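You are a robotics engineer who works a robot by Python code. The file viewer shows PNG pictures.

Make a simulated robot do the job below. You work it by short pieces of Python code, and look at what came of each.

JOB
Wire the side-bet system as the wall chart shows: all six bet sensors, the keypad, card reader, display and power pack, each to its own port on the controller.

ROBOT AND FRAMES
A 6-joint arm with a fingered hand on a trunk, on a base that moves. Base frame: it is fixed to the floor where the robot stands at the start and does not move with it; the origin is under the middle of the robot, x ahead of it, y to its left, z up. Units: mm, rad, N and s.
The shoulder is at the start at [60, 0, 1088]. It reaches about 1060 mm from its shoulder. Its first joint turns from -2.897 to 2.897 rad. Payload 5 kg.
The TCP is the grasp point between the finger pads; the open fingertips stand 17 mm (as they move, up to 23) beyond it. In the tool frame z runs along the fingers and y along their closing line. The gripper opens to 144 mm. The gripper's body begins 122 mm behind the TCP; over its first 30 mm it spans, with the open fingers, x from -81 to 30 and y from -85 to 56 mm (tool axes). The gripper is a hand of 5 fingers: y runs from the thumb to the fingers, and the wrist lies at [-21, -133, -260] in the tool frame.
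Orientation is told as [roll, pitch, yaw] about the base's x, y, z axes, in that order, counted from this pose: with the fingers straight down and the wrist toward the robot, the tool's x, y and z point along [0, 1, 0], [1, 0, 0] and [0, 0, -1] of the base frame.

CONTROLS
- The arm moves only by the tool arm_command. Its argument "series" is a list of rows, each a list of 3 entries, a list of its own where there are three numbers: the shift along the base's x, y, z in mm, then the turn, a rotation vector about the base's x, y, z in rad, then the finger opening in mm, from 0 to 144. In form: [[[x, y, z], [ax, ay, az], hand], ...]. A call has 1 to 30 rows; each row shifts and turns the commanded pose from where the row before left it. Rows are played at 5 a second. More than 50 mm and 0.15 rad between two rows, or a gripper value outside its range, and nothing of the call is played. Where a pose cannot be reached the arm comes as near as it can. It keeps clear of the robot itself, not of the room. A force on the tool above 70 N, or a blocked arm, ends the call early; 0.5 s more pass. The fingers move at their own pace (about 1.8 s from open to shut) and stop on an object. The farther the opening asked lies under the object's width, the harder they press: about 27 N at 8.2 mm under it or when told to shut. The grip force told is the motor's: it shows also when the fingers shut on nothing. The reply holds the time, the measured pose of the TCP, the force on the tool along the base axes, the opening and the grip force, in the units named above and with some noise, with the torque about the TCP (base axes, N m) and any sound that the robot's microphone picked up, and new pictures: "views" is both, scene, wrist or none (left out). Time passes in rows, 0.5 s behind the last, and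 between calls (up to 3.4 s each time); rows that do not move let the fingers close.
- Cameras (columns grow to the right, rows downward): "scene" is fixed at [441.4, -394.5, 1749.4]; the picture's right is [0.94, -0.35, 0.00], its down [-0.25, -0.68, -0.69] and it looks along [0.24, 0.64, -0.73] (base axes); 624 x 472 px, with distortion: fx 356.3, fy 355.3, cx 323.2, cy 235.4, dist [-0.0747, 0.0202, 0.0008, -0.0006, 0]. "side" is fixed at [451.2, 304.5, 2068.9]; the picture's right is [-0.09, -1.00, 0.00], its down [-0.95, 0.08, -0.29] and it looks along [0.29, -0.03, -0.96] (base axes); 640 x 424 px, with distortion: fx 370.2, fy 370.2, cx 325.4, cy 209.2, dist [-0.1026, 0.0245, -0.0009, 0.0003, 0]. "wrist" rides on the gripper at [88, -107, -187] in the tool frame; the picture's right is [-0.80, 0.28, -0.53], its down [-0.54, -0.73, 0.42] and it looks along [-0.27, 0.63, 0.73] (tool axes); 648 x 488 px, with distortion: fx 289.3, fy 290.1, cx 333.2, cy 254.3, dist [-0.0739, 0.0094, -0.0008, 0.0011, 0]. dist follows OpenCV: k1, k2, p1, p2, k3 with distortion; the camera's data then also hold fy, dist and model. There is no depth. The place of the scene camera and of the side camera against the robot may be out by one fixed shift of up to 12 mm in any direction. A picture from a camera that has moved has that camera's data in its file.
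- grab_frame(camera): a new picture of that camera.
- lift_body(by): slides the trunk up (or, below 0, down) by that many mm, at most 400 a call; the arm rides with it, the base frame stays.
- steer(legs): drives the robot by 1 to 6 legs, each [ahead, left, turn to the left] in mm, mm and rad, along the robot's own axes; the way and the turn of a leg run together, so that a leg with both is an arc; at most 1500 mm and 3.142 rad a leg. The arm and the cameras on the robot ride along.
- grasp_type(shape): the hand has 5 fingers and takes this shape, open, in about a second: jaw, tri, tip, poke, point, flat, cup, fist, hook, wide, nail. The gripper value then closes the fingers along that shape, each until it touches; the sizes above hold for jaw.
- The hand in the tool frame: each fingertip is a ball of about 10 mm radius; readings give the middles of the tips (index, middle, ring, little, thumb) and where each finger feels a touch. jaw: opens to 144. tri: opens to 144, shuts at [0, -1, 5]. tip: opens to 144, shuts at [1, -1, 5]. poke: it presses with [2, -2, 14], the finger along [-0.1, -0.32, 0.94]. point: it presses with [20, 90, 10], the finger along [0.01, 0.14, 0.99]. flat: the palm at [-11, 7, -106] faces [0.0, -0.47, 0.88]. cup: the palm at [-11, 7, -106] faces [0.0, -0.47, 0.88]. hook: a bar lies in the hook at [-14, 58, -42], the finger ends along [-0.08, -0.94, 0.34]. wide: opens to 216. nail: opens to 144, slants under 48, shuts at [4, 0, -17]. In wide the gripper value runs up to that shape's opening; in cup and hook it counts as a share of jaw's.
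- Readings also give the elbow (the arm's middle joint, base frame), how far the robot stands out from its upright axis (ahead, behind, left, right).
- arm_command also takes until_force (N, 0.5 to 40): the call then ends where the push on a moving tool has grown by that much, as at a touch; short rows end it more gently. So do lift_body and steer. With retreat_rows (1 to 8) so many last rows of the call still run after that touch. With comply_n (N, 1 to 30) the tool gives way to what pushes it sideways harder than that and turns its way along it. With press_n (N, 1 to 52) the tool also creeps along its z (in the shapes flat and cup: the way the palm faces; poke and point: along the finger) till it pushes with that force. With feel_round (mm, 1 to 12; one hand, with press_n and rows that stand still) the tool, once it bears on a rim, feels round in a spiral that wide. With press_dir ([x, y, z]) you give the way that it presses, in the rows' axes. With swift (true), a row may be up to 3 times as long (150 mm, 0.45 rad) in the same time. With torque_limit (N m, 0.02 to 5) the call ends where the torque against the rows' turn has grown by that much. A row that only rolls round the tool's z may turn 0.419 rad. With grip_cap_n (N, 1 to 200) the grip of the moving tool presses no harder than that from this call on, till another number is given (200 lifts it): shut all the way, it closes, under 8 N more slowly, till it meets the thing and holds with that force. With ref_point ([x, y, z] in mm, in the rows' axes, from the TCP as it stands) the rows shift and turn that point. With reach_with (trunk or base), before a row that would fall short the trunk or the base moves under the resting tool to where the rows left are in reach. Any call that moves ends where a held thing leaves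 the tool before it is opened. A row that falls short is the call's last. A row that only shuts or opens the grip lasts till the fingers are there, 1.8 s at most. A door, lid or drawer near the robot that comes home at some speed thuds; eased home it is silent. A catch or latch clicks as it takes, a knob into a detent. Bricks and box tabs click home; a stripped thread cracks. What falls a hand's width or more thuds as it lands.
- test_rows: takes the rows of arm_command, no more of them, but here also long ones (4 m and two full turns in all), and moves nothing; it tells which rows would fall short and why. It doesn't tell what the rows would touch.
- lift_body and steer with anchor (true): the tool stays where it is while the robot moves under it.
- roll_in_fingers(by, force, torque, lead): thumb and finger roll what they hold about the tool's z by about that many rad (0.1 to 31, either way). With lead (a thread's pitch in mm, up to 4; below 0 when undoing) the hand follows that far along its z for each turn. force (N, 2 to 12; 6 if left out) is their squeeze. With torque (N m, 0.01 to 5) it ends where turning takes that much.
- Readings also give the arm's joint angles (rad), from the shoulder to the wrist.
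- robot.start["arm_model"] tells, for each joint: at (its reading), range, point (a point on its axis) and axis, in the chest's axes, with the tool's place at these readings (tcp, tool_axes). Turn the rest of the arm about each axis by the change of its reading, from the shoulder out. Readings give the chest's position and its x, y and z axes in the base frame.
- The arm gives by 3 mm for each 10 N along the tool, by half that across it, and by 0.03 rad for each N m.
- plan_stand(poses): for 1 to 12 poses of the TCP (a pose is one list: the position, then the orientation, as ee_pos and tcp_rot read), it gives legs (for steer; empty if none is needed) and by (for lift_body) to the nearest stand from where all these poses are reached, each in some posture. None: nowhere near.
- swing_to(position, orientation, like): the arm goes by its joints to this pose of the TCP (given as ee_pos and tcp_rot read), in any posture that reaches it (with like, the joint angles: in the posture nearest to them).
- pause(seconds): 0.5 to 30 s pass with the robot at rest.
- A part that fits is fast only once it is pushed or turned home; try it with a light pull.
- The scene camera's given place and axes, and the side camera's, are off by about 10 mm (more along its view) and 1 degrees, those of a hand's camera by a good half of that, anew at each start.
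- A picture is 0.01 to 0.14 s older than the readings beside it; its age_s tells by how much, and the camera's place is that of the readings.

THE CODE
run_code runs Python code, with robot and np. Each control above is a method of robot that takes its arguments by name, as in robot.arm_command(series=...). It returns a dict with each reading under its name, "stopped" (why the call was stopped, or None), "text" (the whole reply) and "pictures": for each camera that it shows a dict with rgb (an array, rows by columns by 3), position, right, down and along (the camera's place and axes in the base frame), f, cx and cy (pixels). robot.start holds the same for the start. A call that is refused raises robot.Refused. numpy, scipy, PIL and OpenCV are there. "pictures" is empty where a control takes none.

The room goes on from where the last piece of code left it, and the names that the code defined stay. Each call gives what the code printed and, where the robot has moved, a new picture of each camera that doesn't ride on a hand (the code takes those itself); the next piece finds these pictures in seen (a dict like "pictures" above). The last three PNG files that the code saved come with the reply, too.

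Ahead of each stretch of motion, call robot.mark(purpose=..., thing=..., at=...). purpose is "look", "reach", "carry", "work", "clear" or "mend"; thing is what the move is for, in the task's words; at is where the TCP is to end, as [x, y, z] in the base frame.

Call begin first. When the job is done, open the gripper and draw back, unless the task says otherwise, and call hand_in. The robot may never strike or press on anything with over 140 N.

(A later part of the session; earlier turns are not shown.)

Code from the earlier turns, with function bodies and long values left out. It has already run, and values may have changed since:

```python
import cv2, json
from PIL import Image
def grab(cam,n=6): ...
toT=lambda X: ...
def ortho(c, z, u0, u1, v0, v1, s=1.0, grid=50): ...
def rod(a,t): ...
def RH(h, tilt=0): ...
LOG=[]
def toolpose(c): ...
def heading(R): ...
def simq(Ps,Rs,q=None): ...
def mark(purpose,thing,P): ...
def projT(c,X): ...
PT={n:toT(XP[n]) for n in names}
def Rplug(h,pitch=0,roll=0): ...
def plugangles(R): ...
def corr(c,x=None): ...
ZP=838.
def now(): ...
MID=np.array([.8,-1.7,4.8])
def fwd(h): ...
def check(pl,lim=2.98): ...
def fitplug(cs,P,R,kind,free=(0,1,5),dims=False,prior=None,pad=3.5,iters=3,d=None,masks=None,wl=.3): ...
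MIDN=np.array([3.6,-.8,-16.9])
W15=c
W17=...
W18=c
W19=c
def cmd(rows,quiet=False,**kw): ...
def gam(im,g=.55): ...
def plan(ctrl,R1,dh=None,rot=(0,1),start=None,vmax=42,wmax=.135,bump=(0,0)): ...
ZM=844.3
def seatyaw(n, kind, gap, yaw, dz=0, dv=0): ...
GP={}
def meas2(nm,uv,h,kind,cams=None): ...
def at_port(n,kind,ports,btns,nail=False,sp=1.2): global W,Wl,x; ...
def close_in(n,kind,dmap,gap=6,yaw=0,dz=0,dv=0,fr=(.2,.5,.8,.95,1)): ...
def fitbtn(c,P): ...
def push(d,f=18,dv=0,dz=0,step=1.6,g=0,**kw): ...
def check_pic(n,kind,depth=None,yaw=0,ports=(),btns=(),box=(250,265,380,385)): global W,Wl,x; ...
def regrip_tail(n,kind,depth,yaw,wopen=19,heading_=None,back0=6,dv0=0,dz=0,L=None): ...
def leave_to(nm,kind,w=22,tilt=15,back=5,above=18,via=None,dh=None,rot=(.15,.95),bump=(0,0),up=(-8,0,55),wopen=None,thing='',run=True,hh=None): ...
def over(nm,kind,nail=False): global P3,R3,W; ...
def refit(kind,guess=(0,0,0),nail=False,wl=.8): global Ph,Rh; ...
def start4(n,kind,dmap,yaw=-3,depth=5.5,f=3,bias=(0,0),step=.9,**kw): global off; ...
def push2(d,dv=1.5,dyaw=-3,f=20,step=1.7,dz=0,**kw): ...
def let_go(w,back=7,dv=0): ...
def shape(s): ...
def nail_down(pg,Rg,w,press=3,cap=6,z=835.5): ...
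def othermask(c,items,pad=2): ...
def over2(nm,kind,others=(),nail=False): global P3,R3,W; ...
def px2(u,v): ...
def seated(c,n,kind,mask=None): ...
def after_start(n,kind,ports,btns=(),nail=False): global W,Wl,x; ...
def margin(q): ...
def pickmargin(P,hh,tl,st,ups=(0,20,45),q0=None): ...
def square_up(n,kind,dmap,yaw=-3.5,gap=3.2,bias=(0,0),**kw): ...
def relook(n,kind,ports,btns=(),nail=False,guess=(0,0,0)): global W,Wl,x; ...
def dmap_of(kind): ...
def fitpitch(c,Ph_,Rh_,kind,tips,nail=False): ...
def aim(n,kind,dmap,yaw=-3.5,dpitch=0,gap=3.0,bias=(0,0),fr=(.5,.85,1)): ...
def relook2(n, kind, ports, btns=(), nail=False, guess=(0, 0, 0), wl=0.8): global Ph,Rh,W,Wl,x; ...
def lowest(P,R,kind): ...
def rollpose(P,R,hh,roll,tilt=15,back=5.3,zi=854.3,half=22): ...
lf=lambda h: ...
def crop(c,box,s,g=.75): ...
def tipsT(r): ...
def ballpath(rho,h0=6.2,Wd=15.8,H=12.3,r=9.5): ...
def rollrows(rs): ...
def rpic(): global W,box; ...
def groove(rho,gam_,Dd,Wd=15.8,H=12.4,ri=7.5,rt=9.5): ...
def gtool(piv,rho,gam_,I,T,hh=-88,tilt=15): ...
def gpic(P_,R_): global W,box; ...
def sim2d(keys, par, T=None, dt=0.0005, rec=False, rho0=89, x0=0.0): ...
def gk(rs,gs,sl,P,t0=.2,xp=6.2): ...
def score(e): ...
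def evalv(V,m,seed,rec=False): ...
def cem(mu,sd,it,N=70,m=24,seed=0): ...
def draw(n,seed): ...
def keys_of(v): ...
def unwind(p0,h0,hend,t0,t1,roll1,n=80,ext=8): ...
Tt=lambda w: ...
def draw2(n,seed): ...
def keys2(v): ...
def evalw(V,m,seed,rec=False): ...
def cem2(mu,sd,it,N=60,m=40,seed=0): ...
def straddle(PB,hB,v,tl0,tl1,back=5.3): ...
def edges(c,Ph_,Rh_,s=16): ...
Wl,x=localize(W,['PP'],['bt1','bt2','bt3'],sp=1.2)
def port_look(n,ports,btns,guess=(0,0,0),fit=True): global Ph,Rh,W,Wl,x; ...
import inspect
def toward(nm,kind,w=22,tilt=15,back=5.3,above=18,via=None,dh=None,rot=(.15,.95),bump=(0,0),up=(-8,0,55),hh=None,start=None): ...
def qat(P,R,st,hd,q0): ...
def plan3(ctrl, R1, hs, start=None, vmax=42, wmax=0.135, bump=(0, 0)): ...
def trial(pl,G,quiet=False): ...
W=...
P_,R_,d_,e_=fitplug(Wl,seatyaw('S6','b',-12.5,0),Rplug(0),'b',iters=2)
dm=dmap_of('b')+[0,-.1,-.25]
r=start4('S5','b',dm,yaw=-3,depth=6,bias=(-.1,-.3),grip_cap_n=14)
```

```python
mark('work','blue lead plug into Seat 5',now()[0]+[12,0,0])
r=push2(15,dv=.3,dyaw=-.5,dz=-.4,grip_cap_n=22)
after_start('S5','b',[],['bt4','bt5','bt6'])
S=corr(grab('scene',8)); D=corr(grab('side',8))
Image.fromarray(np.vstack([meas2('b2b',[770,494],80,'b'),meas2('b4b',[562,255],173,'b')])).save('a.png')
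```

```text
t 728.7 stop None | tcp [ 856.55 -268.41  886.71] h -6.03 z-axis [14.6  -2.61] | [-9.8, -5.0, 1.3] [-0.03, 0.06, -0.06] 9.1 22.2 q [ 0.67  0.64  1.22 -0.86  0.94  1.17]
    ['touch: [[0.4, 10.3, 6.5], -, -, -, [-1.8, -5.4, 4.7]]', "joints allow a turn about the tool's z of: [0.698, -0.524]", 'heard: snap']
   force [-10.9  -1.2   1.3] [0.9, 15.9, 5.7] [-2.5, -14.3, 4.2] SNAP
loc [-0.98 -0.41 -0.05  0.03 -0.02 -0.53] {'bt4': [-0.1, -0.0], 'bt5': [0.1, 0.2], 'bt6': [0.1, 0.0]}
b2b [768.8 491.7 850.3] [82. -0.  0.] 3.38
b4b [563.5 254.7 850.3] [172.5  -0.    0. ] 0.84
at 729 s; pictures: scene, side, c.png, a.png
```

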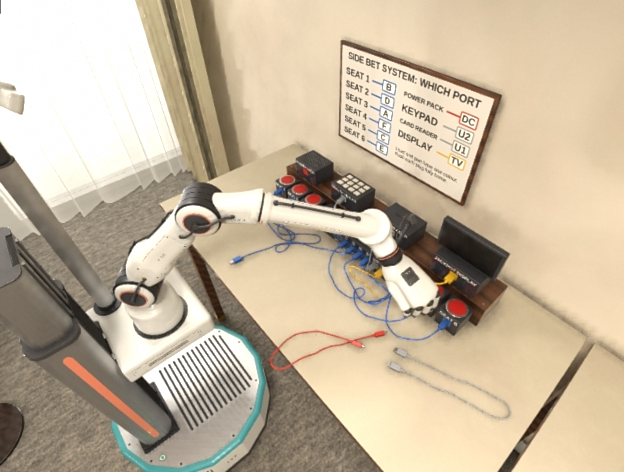

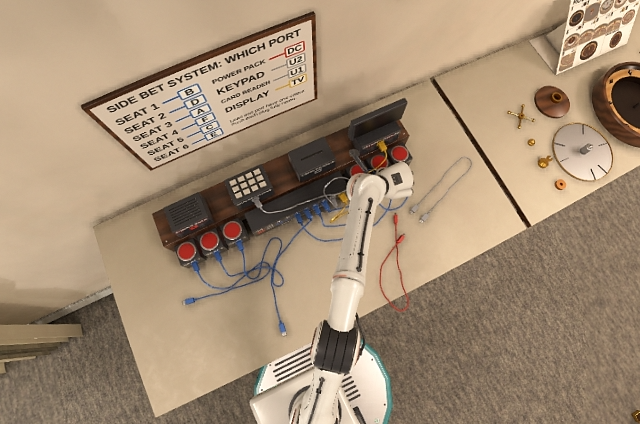

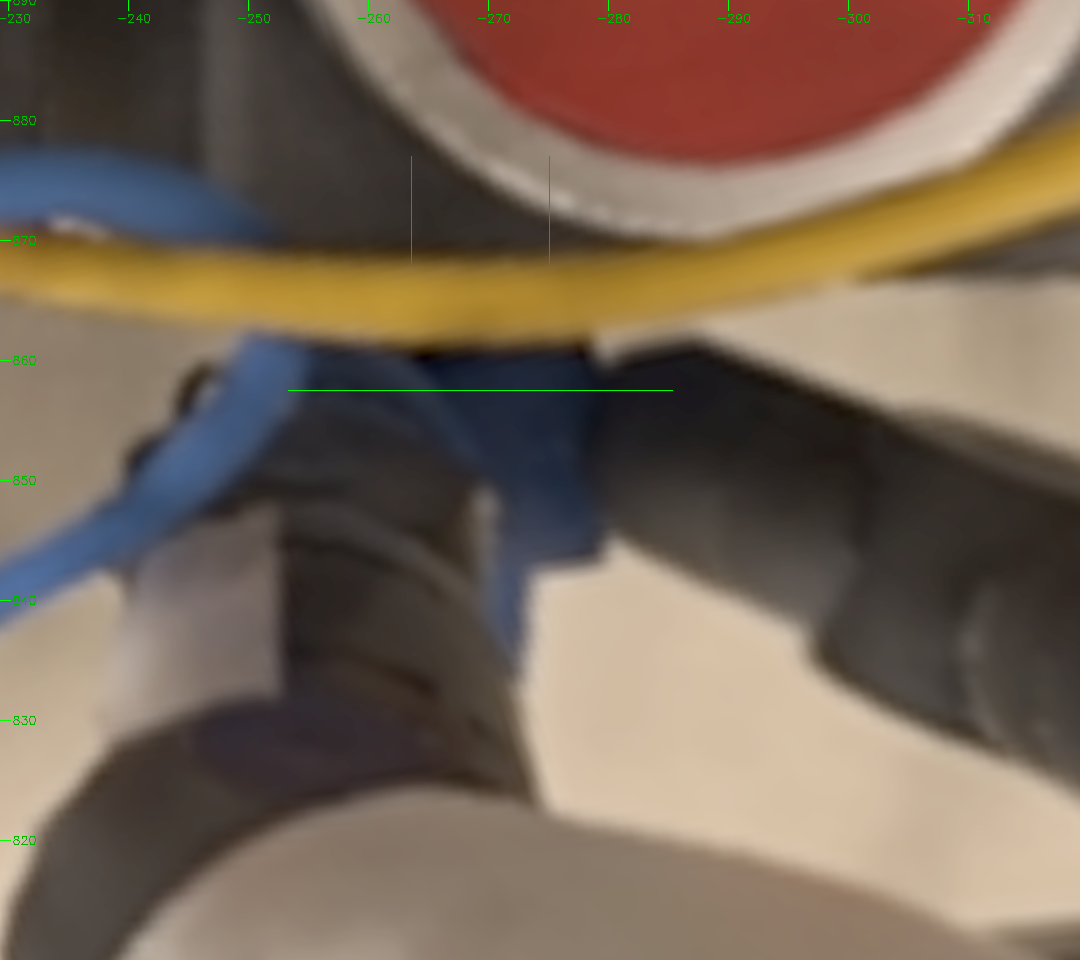

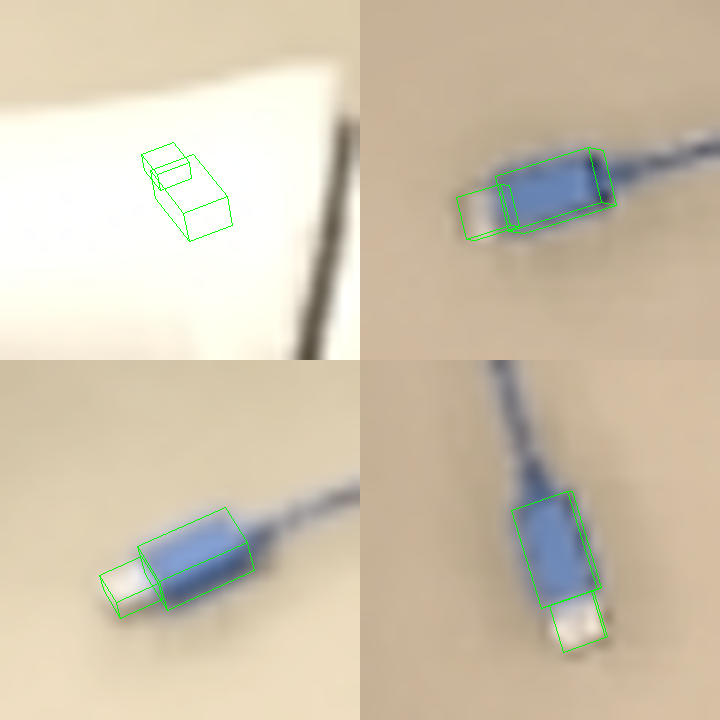

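```python
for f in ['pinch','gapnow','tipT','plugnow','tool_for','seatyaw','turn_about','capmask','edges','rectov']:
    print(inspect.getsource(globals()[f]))
print(MIDN,MID,ZM,ZP)
for i,(rows,kw,r_) in enumerate(LOG):
    if r_.get('shape')=='nail':
        p_=toT(r_['ee_pos']); print(i,r_['time'],len(rows),rows[-1][2] if rows else '',kw,(r_['stopped'] or '')[:18],p_.round(1),np.round(r_['tcp_rot'],2),toT(r_['wrist_force']).round(1),r_['gripper_width'],r_['grip_force'],r_['fingertips'][0],r_['fingertips'][4],r_.get('touch') and (r_['touch'][0],r_['touch'][4]),'SNAP' if 'snap' in r_['text'] else '')
Image.fromarray(np.vstack([gam(ortho(c,ZP+5,470,900,-700,200,1.4),.8) for c in (S,D)])).save('b.png')
```

```text
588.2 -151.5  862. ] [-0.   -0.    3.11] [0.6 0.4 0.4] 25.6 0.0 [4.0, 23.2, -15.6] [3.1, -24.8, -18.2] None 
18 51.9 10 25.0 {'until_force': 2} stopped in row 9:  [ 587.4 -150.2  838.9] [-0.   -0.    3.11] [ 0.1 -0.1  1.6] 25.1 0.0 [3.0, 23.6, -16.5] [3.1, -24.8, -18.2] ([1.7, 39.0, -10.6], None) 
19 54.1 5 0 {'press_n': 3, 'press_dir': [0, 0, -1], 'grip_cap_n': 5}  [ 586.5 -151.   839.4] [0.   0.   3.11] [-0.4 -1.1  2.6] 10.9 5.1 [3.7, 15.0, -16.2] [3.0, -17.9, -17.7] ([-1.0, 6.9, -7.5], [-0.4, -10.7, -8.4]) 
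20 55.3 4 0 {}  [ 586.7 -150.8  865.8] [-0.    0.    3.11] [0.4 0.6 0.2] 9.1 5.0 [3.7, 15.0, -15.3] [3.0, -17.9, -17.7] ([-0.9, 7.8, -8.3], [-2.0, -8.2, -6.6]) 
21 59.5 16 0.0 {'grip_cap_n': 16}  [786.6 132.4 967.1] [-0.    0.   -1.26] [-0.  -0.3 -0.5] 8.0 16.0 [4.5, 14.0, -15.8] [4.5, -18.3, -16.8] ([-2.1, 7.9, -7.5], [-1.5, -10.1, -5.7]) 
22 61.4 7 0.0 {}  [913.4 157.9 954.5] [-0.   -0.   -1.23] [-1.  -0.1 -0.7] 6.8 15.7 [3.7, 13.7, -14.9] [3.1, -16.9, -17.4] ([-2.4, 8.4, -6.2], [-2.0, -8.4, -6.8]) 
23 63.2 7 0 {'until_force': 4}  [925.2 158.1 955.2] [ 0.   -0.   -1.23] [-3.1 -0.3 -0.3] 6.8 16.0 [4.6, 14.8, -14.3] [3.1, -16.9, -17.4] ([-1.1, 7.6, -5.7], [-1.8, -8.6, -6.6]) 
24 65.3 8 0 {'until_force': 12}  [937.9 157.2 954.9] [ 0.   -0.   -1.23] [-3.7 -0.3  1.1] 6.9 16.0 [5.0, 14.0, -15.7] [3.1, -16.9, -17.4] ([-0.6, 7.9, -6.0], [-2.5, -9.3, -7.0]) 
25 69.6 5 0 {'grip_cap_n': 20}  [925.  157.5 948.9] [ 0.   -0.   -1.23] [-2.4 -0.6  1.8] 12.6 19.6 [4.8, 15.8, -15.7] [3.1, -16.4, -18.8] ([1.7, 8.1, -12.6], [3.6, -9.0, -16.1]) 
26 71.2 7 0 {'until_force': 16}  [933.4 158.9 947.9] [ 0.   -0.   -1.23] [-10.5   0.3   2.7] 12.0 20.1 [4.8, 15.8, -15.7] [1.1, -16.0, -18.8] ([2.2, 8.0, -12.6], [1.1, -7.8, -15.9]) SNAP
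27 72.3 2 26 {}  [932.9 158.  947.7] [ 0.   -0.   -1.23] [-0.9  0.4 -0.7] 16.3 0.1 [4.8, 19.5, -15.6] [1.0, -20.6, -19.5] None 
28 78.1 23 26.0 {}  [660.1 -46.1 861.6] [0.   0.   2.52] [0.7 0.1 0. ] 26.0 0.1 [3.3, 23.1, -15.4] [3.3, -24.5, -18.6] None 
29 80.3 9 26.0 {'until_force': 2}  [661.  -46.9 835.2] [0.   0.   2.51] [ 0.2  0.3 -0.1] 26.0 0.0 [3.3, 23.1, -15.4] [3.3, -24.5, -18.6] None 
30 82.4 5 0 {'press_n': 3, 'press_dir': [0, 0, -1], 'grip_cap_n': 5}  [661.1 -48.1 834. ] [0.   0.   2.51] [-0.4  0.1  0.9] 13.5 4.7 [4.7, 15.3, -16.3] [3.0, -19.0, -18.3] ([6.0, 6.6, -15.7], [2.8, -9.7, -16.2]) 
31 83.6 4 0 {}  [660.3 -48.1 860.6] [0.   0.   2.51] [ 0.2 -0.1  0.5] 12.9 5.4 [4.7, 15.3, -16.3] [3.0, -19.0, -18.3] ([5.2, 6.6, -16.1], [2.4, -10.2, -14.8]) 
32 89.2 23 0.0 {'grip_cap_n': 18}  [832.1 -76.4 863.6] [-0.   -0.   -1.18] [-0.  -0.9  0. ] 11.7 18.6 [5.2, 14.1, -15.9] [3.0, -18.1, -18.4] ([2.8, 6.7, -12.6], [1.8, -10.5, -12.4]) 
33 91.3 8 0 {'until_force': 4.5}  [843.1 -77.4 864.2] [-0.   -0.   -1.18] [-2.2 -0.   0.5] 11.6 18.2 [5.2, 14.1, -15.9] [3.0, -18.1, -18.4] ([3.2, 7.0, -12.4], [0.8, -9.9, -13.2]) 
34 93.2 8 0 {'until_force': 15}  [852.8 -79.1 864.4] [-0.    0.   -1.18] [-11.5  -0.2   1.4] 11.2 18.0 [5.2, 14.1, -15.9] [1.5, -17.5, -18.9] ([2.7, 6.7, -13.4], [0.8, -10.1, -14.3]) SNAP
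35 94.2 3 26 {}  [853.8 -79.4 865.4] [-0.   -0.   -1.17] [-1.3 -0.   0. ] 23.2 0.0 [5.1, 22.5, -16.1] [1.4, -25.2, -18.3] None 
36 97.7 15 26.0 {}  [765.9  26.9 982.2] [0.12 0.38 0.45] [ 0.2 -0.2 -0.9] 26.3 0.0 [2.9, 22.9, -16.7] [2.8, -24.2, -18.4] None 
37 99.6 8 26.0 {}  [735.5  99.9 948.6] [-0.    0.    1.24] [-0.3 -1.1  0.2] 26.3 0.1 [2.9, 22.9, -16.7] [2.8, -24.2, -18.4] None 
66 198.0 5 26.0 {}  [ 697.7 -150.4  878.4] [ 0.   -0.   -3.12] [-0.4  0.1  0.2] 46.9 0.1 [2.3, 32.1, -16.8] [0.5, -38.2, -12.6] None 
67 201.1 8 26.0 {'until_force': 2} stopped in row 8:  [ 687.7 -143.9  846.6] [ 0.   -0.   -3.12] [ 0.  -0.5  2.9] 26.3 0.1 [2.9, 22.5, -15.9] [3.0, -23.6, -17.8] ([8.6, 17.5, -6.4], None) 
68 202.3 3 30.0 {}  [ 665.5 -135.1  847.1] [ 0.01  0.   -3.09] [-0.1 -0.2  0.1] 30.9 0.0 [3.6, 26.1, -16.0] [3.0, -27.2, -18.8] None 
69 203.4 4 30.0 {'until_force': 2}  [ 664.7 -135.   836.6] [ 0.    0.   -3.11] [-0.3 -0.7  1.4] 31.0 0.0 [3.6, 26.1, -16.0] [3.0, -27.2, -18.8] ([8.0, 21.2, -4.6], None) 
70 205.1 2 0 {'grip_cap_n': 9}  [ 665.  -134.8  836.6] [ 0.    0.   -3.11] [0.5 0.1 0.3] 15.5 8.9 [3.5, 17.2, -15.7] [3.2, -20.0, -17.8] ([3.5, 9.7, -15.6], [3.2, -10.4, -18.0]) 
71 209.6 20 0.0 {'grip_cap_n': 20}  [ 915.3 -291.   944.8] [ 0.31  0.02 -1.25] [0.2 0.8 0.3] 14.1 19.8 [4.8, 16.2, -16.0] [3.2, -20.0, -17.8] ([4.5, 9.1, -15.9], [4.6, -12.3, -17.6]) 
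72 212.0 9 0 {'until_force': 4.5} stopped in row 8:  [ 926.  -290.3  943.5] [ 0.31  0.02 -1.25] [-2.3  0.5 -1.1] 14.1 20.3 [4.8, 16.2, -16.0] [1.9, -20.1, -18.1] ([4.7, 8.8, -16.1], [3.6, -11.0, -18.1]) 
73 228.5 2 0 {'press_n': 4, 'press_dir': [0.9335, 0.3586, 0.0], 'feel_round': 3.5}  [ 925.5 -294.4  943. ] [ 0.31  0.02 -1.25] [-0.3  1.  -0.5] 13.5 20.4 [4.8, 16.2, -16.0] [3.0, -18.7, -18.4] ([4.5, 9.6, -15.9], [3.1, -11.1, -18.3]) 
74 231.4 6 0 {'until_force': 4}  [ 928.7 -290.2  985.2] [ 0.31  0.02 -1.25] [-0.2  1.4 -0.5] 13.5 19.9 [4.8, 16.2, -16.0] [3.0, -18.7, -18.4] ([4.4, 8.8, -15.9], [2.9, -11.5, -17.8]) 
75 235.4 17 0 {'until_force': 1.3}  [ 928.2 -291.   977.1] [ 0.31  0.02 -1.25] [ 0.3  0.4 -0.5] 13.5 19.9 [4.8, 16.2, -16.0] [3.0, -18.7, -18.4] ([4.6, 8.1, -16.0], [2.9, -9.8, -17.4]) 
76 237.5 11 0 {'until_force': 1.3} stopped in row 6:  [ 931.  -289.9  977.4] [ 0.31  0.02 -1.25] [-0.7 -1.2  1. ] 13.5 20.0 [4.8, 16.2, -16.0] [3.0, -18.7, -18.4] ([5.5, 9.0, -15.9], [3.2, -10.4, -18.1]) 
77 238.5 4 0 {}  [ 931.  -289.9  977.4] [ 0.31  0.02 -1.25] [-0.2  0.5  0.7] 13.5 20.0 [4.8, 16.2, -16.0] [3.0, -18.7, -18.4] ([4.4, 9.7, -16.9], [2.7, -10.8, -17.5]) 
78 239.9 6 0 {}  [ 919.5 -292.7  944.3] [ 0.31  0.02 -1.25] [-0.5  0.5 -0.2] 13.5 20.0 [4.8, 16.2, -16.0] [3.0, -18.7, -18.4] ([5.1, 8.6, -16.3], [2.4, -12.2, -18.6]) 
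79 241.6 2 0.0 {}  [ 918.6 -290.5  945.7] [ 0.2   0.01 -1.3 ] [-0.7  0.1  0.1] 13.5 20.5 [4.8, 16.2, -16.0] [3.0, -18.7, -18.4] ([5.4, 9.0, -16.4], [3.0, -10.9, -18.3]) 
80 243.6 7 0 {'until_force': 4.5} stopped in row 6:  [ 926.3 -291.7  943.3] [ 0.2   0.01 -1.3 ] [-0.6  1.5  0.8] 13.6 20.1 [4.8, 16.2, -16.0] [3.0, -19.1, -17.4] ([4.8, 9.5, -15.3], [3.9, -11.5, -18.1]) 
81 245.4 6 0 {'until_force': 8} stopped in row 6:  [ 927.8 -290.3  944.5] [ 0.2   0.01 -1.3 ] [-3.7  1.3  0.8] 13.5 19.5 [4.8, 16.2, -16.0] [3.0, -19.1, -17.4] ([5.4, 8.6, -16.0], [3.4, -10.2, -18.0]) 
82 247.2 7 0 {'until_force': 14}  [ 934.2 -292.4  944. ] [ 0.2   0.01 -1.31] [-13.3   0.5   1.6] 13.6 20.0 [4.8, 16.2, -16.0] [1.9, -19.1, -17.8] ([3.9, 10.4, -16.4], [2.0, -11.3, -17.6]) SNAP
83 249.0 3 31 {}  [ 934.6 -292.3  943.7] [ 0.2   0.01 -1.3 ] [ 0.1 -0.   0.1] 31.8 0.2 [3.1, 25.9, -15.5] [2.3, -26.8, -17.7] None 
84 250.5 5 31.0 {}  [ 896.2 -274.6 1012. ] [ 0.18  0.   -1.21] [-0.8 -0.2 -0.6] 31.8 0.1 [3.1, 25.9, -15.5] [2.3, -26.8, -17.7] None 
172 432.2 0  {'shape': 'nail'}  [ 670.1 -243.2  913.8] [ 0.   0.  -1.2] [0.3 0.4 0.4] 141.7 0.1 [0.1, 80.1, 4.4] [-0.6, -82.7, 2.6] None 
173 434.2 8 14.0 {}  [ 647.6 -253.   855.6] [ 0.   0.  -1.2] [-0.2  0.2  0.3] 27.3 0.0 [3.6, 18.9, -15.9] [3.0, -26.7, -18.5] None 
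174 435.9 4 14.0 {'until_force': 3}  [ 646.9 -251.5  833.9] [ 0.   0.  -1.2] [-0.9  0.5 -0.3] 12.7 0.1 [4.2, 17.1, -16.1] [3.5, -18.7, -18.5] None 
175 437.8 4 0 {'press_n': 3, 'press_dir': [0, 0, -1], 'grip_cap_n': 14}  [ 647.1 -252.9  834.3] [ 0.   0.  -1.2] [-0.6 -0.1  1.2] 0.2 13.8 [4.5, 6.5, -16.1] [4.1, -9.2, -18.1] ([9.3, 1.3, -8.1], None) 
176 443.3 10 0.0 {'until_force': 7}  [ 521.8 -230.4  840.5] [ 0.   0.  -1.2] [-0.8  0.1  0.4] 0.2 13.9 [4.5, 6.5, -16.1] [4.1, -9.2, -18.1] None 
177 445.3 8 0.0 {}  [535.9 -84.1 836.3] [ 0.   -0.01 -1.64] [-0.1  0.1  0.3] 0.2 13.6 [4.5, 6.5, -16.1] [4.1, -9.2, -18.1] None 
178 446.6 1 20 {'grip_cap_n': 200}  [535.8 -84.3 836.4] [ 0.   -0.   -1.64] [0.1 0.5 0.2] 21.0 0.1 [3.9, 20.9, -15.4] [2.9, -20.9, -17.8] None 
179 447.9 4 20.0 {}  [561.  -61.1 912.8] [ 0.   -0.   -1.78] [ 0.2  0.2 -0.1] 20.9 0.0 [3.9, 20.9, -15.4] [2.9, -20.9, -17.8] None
at 729 s; pictures: b.png
```

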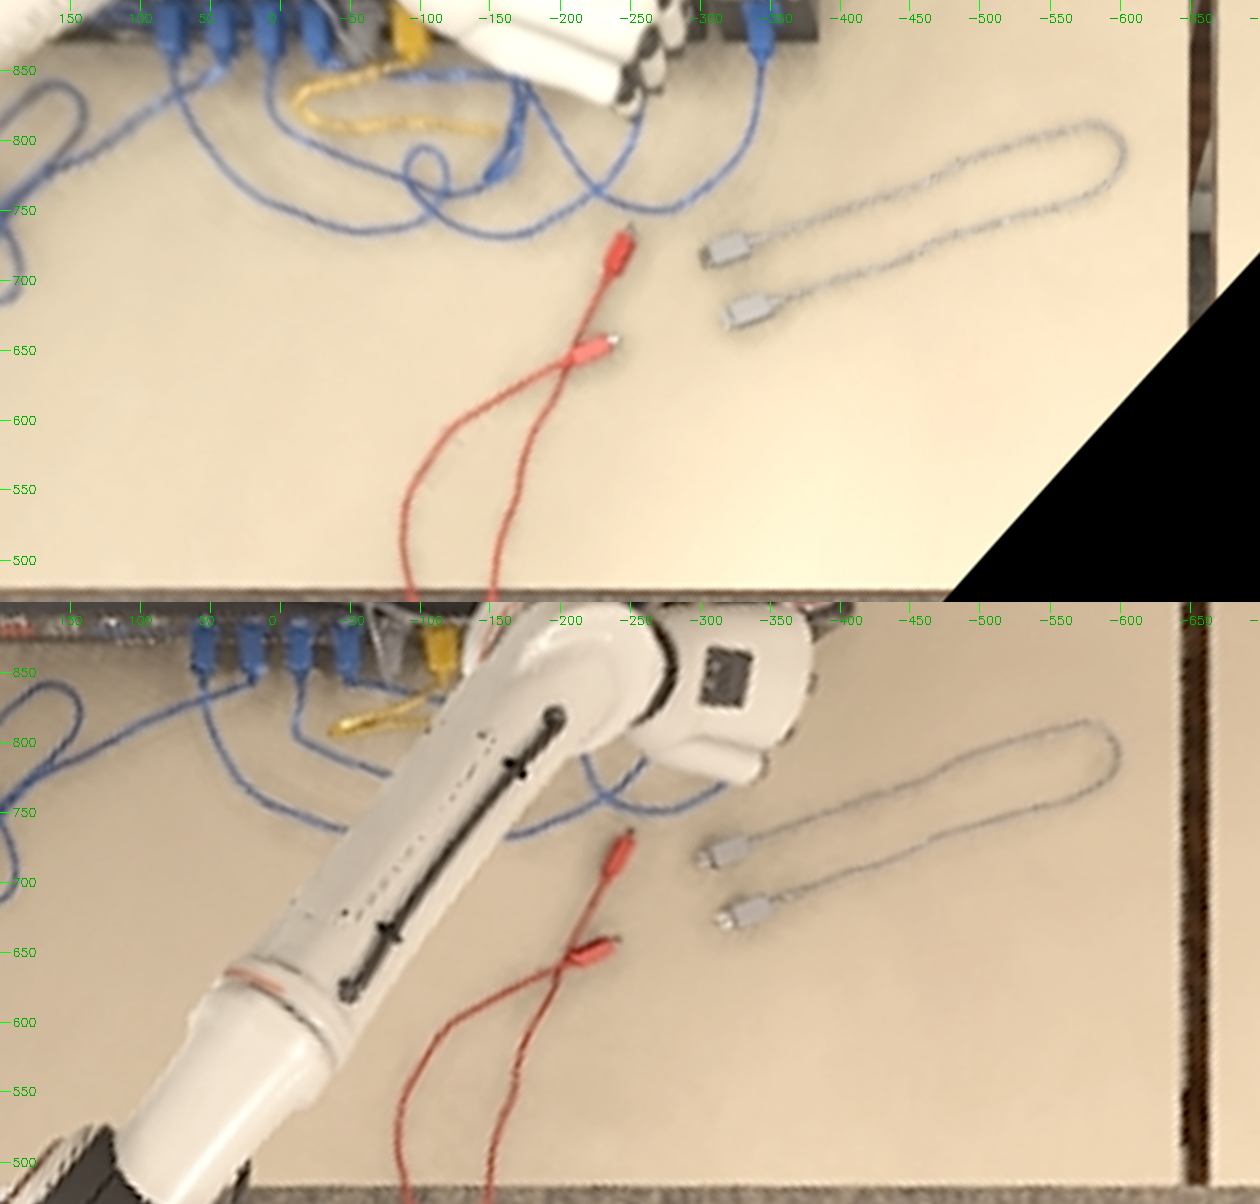

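```python
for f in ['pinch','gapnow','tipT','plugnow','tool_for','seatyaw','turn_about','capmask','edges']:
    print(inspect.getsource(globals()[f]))
print(MIDN,MID,ZM,ZP)
Image.fromarray(np.vstack([meas2('g2a',[723,-322],108,'g'),meas2('g2b',[678,-338],108,'g')])).save('a.png')
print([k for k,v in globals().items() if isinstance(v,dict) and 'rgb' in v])
```

```text
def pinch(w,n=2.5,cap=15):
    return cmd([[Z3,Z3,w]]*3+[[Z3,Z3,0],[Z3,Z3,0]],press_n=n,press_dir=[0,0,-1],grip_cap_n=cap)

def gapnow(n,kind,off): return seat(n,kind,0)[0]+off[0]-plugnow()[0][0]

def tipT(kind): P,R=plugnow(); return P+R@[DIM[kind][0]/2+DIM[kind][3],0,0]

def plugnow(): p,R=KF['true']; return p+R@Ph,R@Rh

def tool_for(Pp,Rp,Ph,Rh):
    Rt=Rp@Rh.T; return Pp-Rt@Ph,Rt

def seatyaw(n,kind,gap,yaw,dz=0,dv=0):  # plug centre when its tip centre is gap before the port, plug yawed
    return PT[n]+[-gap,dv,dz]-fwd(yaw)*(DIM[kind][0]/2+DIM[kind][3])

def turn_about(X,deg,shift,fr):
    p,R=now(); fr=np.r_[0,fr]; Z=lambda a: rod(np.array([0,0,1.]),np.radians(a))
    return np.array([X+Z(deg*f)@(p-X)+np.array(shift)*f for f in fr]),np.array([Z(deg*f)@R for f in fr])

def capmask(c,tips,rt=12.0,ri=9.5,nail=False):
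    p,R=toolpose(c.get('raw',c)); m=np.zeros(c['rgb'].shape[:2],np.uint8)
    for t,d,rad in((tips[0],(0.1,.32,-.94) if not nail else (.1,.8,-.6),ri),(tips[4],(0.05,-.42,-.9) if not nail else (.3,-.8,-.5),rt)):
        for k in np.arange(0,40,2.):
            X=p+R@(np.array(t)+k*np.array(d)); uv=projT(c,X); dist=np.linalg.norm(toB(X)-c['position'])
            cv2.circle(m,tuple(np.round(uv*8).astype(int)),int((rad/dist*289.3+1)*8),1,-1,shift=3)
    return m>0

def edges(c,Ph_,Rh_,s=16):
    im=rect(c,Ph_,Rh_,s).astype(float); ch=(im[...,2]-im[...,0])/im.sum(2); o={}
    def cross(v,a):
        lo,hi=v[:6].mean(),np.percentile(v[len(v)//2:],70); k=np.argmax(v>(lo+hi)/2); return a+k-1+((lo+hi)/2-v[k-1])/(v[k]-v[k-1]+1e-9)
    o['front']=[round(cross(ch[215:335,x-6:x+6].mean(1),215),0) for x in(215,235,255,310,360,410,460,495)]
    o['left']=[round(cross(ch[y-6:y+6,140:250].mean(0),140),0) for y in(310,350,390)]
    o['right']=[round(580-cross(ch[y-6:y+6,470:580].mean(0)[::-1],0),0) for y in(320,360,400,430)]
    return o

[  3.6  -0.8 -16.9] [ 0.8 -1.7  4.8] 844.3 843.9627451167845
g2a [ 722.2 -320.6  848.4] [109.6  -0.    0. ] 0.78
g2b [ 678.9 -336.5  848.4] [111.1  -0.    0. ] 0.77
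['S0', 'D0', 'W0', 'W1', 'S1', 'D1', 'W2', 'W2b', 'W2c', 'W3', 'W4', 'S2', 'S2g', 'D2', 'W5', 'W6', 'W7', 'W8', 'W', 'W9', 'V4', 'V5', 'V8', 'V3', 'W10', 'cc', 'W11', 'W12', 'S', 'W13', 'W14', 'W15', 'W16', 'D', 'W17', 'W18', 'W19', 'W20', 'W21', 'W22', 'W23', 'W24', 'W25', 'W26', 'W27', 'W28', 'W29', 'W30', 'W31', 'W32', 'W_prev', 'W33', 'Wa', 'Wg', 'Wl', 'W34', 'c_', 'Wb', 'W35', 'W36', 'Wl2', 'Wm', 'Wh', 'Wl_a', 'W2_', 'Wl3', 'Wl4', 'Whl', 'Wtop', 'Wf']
at 729 s; pictures: a.png
```

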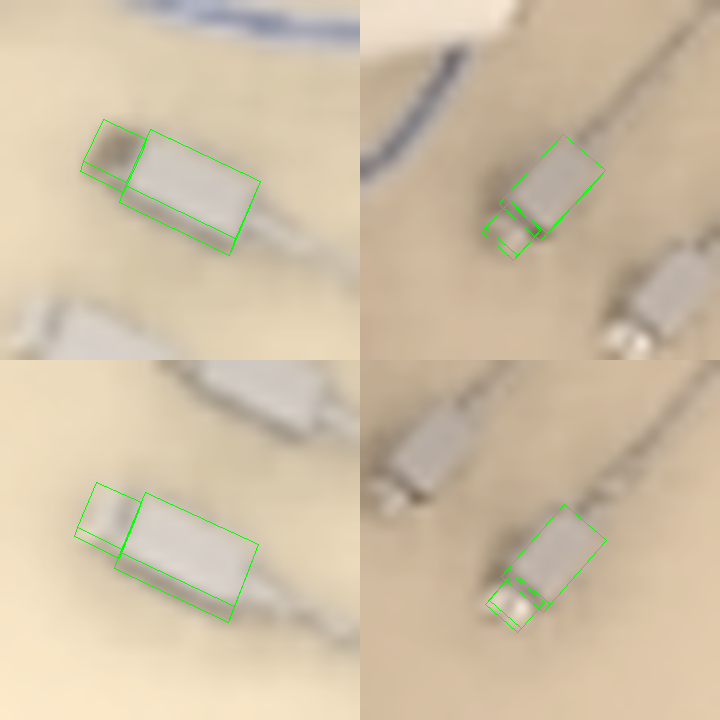

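```python
names=['W%d'%i for i in range(5,25)]
th=[]
for n_ in names:
    im=cv2.resize(gam(globals()[n_]['rgb'][140:420,250:530],.8),(280,280)); cv2.putText(im,n_,(5,20),0,.7,(255,0,0),2); th.append(im)
Image.fromarray(np.vstack([np.hstack(th[i:i+5]) for i in range(0,20,5)])).save('a.png')
```

```text
at 729 s; pictures: a.png
```

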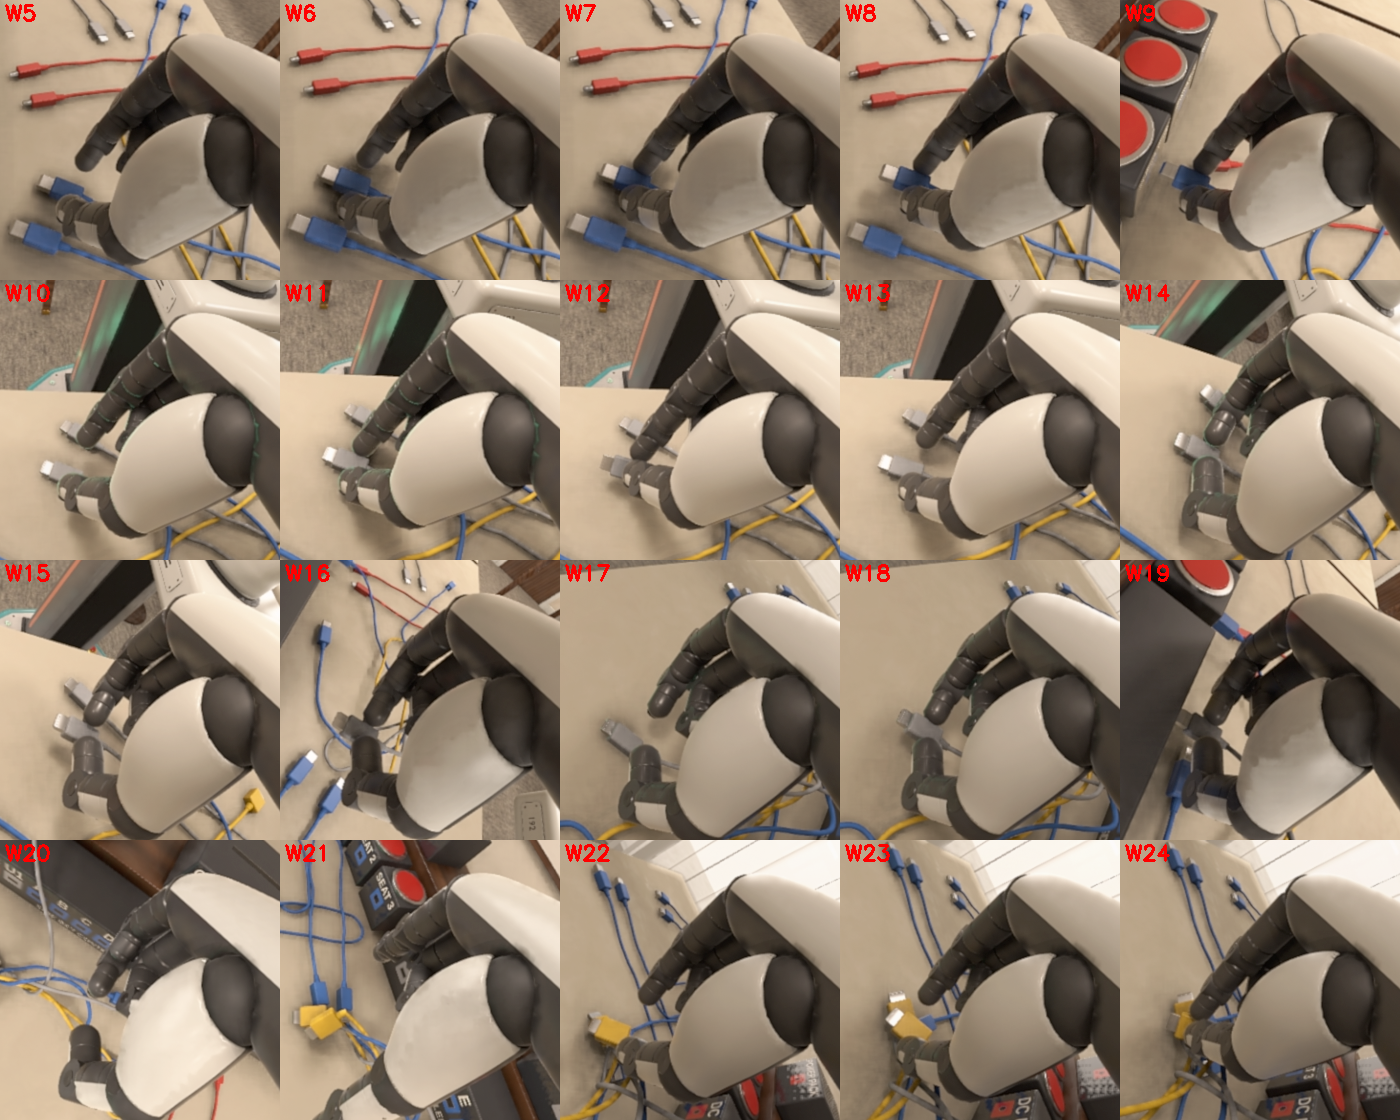

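```python
def toolplane(c,x0=3.,y0=-90,y1=90,z0=-80,z1=15,s=6):
    p,R=toolpose(c.get('raw',c)); ys=np.arange(y0,y1,1/s); zs=np.arange(z0,z1,1/s); Zg,Yg=np.meshgrid(zs,ys,indexing='ij')
    X=p+np.stack([np.full_like(Zg,x0),Yg,Zg],-1).reshape(-1,3)@R.T
    uv=projT(c,X).reshape(Zg.shape+(2,)).astype(np.float32); im=gam(cv2.remap(c['rgb'],uv[...,0],uv[...,1],cv2.INTER_CUBIC),.6)
    for y in range(y0,y1,10): cv2.line(im,(int((y-y0)*s),0),(int((y-y0)*s),8),(0,255,0),1); cv2.putText(im,str(y),(int((y-y0)*s)-10,20),0,.4,(0,150,0),1)
    for z in range(z0,z1,10): cv2.line(im,(0,int((z-z0)*s)),(8,int((z-z0)*s)),(0,255,0),1); cv2.putText(im,str(z),(10,int((z-z0)*s)+4),0,.4,(0,150,0),1)
    return im
Image.fromarray(np.vstack([toolplane(W17),toolplane(W18)])).save('a.png')
Image.fromarray(np.hstack([crop(W19,(255,230,385,400),5,.6),crop(W15,(255,230,385,400),5,.6)])).save('b.png')
```

```text
at 729 s; pictures: a.png, b.png
```

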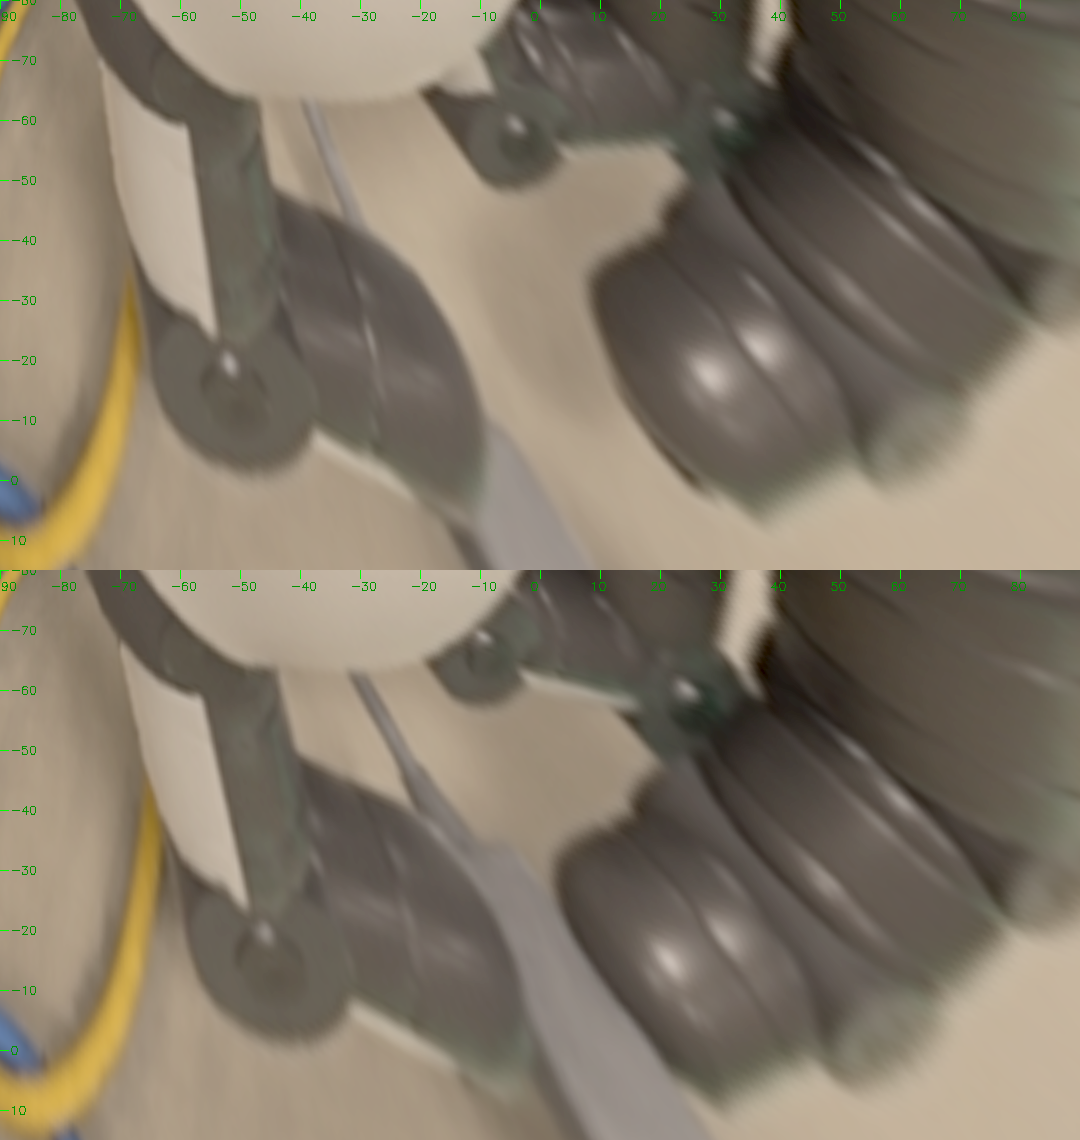

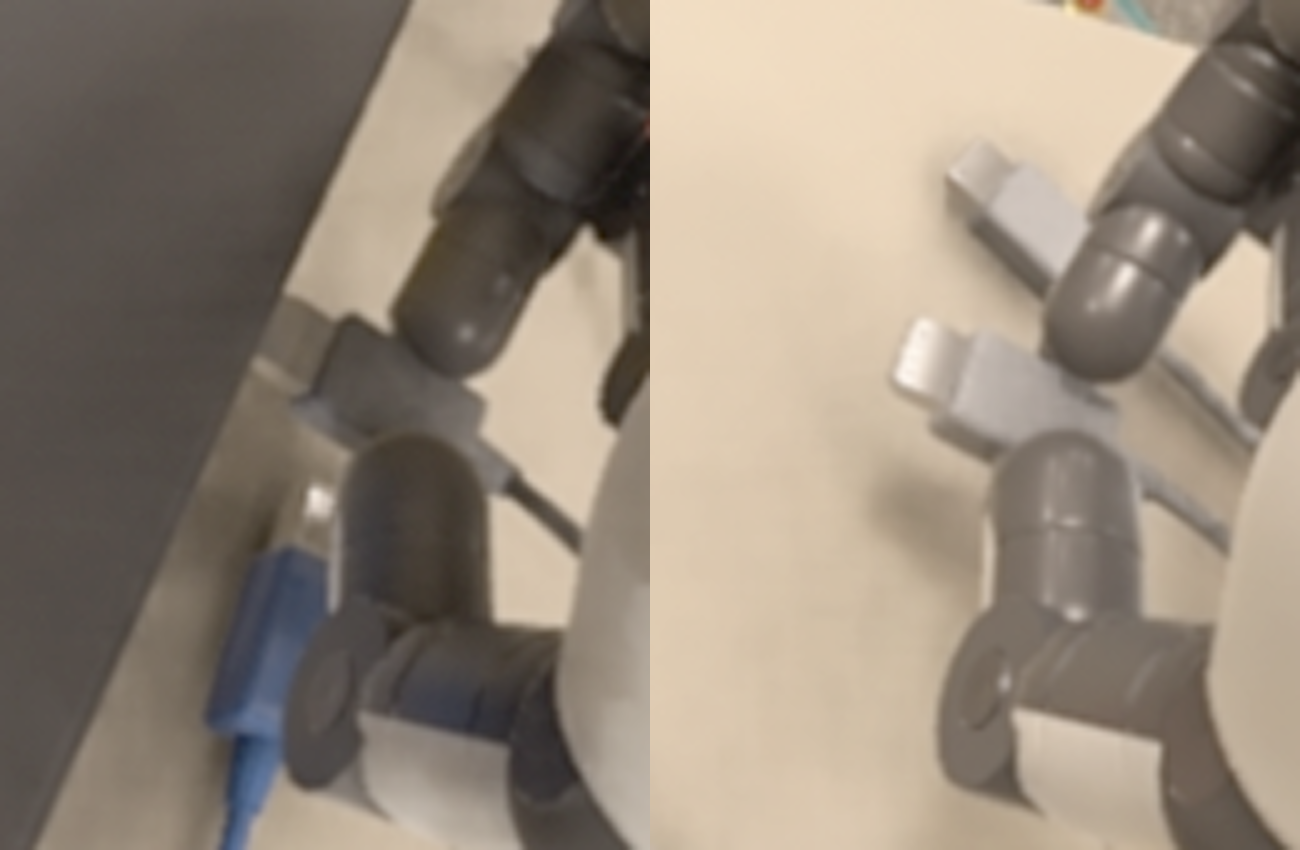

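```python
def npose(P,h,back,side=0,z=835.5):
    Rg=RH(h,0); pg=np.array(P,float)-back*fwd(h)-Rg@MIDN+side*Rg[:,1]; pg[2]=z; return pg,Rg
P,Rp=GP['g2a']; hP=plugangles(Rp)[0]; pg,Rg=npose(P,hP,5,2); pa=pg+[0,0,85]
p,R=now(); p1=p+[-6,0,0]
for b_ in (0,10):
    pl=plan([p1+[-55,0,20],pa+[25,15,10],pa],Rg,rot=(.2,1),start=(p1,R),wmax=.145,bump=(b_,0)); check(pl)
pl=plan([p1+[-55,0,20],pa+[25,15,10],pa],Rg,rot=(.2,1),start=(p1,R),wmax=.145,bump=(5,0))
ok,rows=trial((np.vstack([p,pl[0],pg]),np.concatenate([[R],pl[1],[Rg]])),21)
print(np.c_[pl[0].round(0),[round(heading(x)) for x in pl[1]],simq(pl[0],pl[1])[0].round(2)])
```

```text
rows 17 maxerr 18.4 max dq 0.31 qmax [1.11 1.12 1.37 0.21 1.96 1.17] qmin [ 0.67  0.5   0.27 -0.86  0.7  -2.02] end [ 1.11  1.09  0.33  0.    1.96 -2.02]
rows 18 maxerr 18.4 max dq 0.29 qmax [1.11 1.09 1.34 0.   1.96 1.17] qmin [ 0.67  0.52  0.3  -0.86  0.82 -2.02] end [ 1.11  1.09  0.33  0.    1.96 -2.02]
   test: would fall short: row 17, 18, 19 (row 17: the arm is stretched; short by 8.0 mm and 0.122 rad; another posture of the arm reaches the last pose; with reach_with the robot looks for a place from which the rows are in reach)
[[ 851.   -268.    887.     -6.      0.67    0.64    1.22   -0.86    0.94    1.17]
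 [ 835.   -270.    893.     -6.      0.69    0.59    1.29   -0.85    0.9     1.17]
 [ 809.   -277.    903.     -4.      0.74    0.53    1.35   -0.78    0.85    1.07]
 [ 798.   -281.    907.      4.      0.79    0.51    1.35   -0.6     0.79    0.81]
 [ 791.   -285.    910.     12.      0.84    0.52    1.32   -0.42    0.78    0.52]
 [ 785.   -288.    912.     20.      0.88    0.54    1.28   -0.26    0.8     0.23]
 [ 780.   -291.    914.     28.      0.91    0.56    1.23   -0.14    0.86   -0.04]
 [ 775.   -294.    916.     36.      0.94    0.6     1.16   -0.05    0.93   -0.29]
 [ 770.   -297.    917.     44.      0.97    0.64    1.09    0.      1.02   -0.52]
 [ 766.   -300.    919.     52.      0.99    0.68    1.02    0.04    1.12   -0.72]
 [ 762.   -303.    920.     60.      1.01    0.73    0.94    0.06    1.22   -0.92]
 [ 757.   -307.    921.     68.      1.02    0.78    0.86    0.08    1.32   -1.11]
 [ 753.   -310.    922.     77.      1.04    0.83    0.76    0.08    1.43   -1.29]
 [ 749.   -313.    922.     85.      1.06    0.9     0.65    0.07    1.56   -1.47]
 [ 744.   -316.    923.     93.      1.07    0.99    0.49    0.04    1.71   -1.65]
 [ 739.   -320.    923.    101.      1.09    1.24    0.03   -0.07    2.03   -1.83]
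 [ 733.   -324.    922.    107.      1.1     1.25    0.03   -0.08    2.1    -1.96]
 [ 728.   -328.    920.    110.      1.11    1.25    0.03   -0.08    2.13   -2.03]]
at 729 s; pictures: scene, side
```

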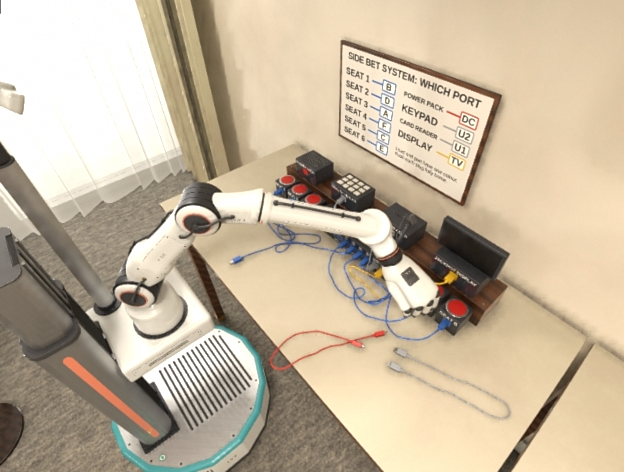

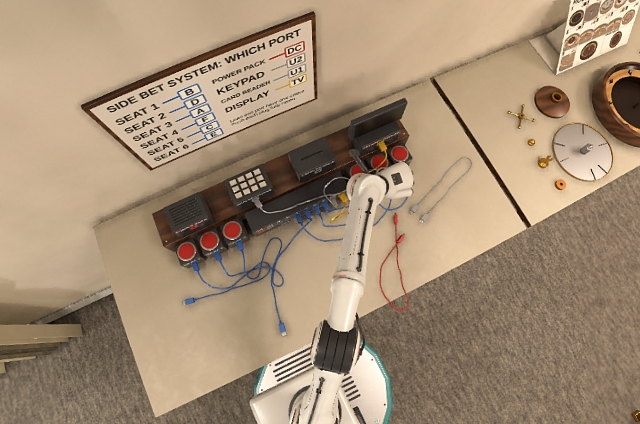

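```python
def reachrow(st_):
    o=[]
    items=[('g2a',npose(GP['g2a'][0],109.6,5,2)[0],109.6,0,(0,75)),('U1',PT['U1']+[-18,0,-14],0,0,(0,)),('b2b',np.array([770,486,858.]),81,15,(0,30)),('B',PT['B']+[-15,0,8],-7,15,(0,)),
           ('b4b',np.array([570,254,858.]),172.5,15,(0,30)),('rb',np.array([713,-237,835.]),-33,0,(0,60)),('ra',np.array([648,-218,835.]),-65,0,(0,60)),('PP',PT['PP']+[-18,0,-14],0,0,(0,)),('CR',PT['CR']+[-18,0,-14],0,0,(0,))]
    for n_,P_,h_,t_,ups in items:
        q0=np.array([0,.3,1.6,-1.,1.2,1.6]); Pp=np.array([800,100,900.]); q,e=qat(Pp,RH(0,t_),st_,0,q0)
        for f in np.linspace(0,1,9)[1:]: q,e=qat(Pp+(P_-Pp)*f,RH(h_*f,t_)@rod(np.array([1.,0,0]),np.radians(12*np.sin(np.pi*f))),st_,0,q)
        s=n_+':'
        for dz in ups:
            q,e=qat(P_+[0,0,dz],RH(h_,t_),st_,0,q); s+=('X' if e>.3 else '')+'[%.2f %.2f %.2f]'%(q[2],q[4],q[5])
        o.append(s)
    return o
for st_ in ([217,284,948],[217,284,1000],[217,284,1050],[217,200,948],[217,200,1000],[217,130,970]):
    print(st_); print('   ',*reachrow(np.array(st_,float)))
```

```text
[217, 284, 948]
    g2a:[0.21 1.92 -2.04]X[0.33 1.95 -2.03] U1:[1.63 1.46 1.43] b2b:[2.25 0.36 0.88][2.21 0.45 0.77] B:[1.78 1.20 1.74] b4b:[2.16 1.75 -2.53][2.12 1.84 -2.54] rb:[1.34 1.42 1.32][1.26 1.55 1.19] ra:[1.28 1.83 1.53][1.19 1.98 1.39] PP:[0.91 2.14 1.13] CR:[0.93 1.59 0.87]
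[217, 284, 1000]
    g2a:[0.50 1.70 -2.06]X[0.24 1.93 -2.04] U1:[1.68 1.35 1.54] b2b:[2.30 0.22 1.22][2.27 0.30 0.99] B:[1.84 1.11 1.88] b4b:[2.21 1.60 -2.54][2.19 1.68 -2.54] rb:[1.38 1.33 1.43][1.33 1.44 1.31] ra:[1.33 1.72 1.64][1.27 1.85 1.52] PP:[1.03 1.99 1.28] CR:[1.05 1.46 1.00]
[217, 284, 1050]
    g2a:[0.57 1.60 -2.08][0.42 1.77 -2.05] U1:[1.71 1.26 1.65] b2b:[2.33 0.15 2.05][2.31 0.18 1.47] B:[1.87 1.02 2.01] b4b:[2.24 1.45 -2.56][2.23 1.54 -2.55] rb:[1.41 1.25 1.53][1.38 1.35 1.41] ra:[1.35 1.62 1.73][1.32 1.74 1.62] PP:[1.11 1.86 1.41] CR:[1.13 1.36 1.11]
[217, 200, 948]
    g2a:[1.09 1.47 -2.04][0.95 1.64 -2.00] U1:[1.60 1.58 1.49] b2b:[2.13 0.47 1.23][2.10 0.54 1.10] B:[1.78 1.33 1.82] b4b:[2.24 1.62 -2.34][2.21 1.71 -2.33] rb:[1.55 1.43 1.46][1.48 1.56 1.33] ra:[1.51 1.80 1.68][1.44 1.95 1.54] PP:[0.63 2.41 0.98] CR:[1.07 1.63 0.99]
[217, 200, 1000]
    g2a:[1.14 1.38 -2.07][1.05 1.52 -2.03] U1:[1.65 1.47 1.60] b2b:[2.18 0.36 1.53][2.16 0.42 1.34] B:[1.84 1.23 1.95] b4b:[2.30 1.47 -2.37][2.27 1.56 -2.35] rb:[1.60 1.33 1.57][1.55 1.45 1.44] ra:[1.56 1.68 1.78][1.51 1.82 1.66] PP:[0.80 2.20 1.20] CR:[1.17 1.51 1.11]
[217, 130, 970]
    g2a:[1.42 1.27 -2.04][1.33 1.42 -1.98] U1:[1.57 1.63 1.57] b2b:[2.03 0.52 1.46][2.00 0.59 1.33] B:[1.78 1.40 1.92] b4b:[2.30 1.44 -2.18][2.26 1.52 -2.16] rb:[1.71 1.42 1.60][1.65 1.55 1.47] ra:[1.68 1.75 1.83][1.62 1.90 1.69] PP:X[0.32 2.68 0.79] CR:[1.17 1.64 1.12]
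at 729 s; pictures: none, as the robot has not moved
```

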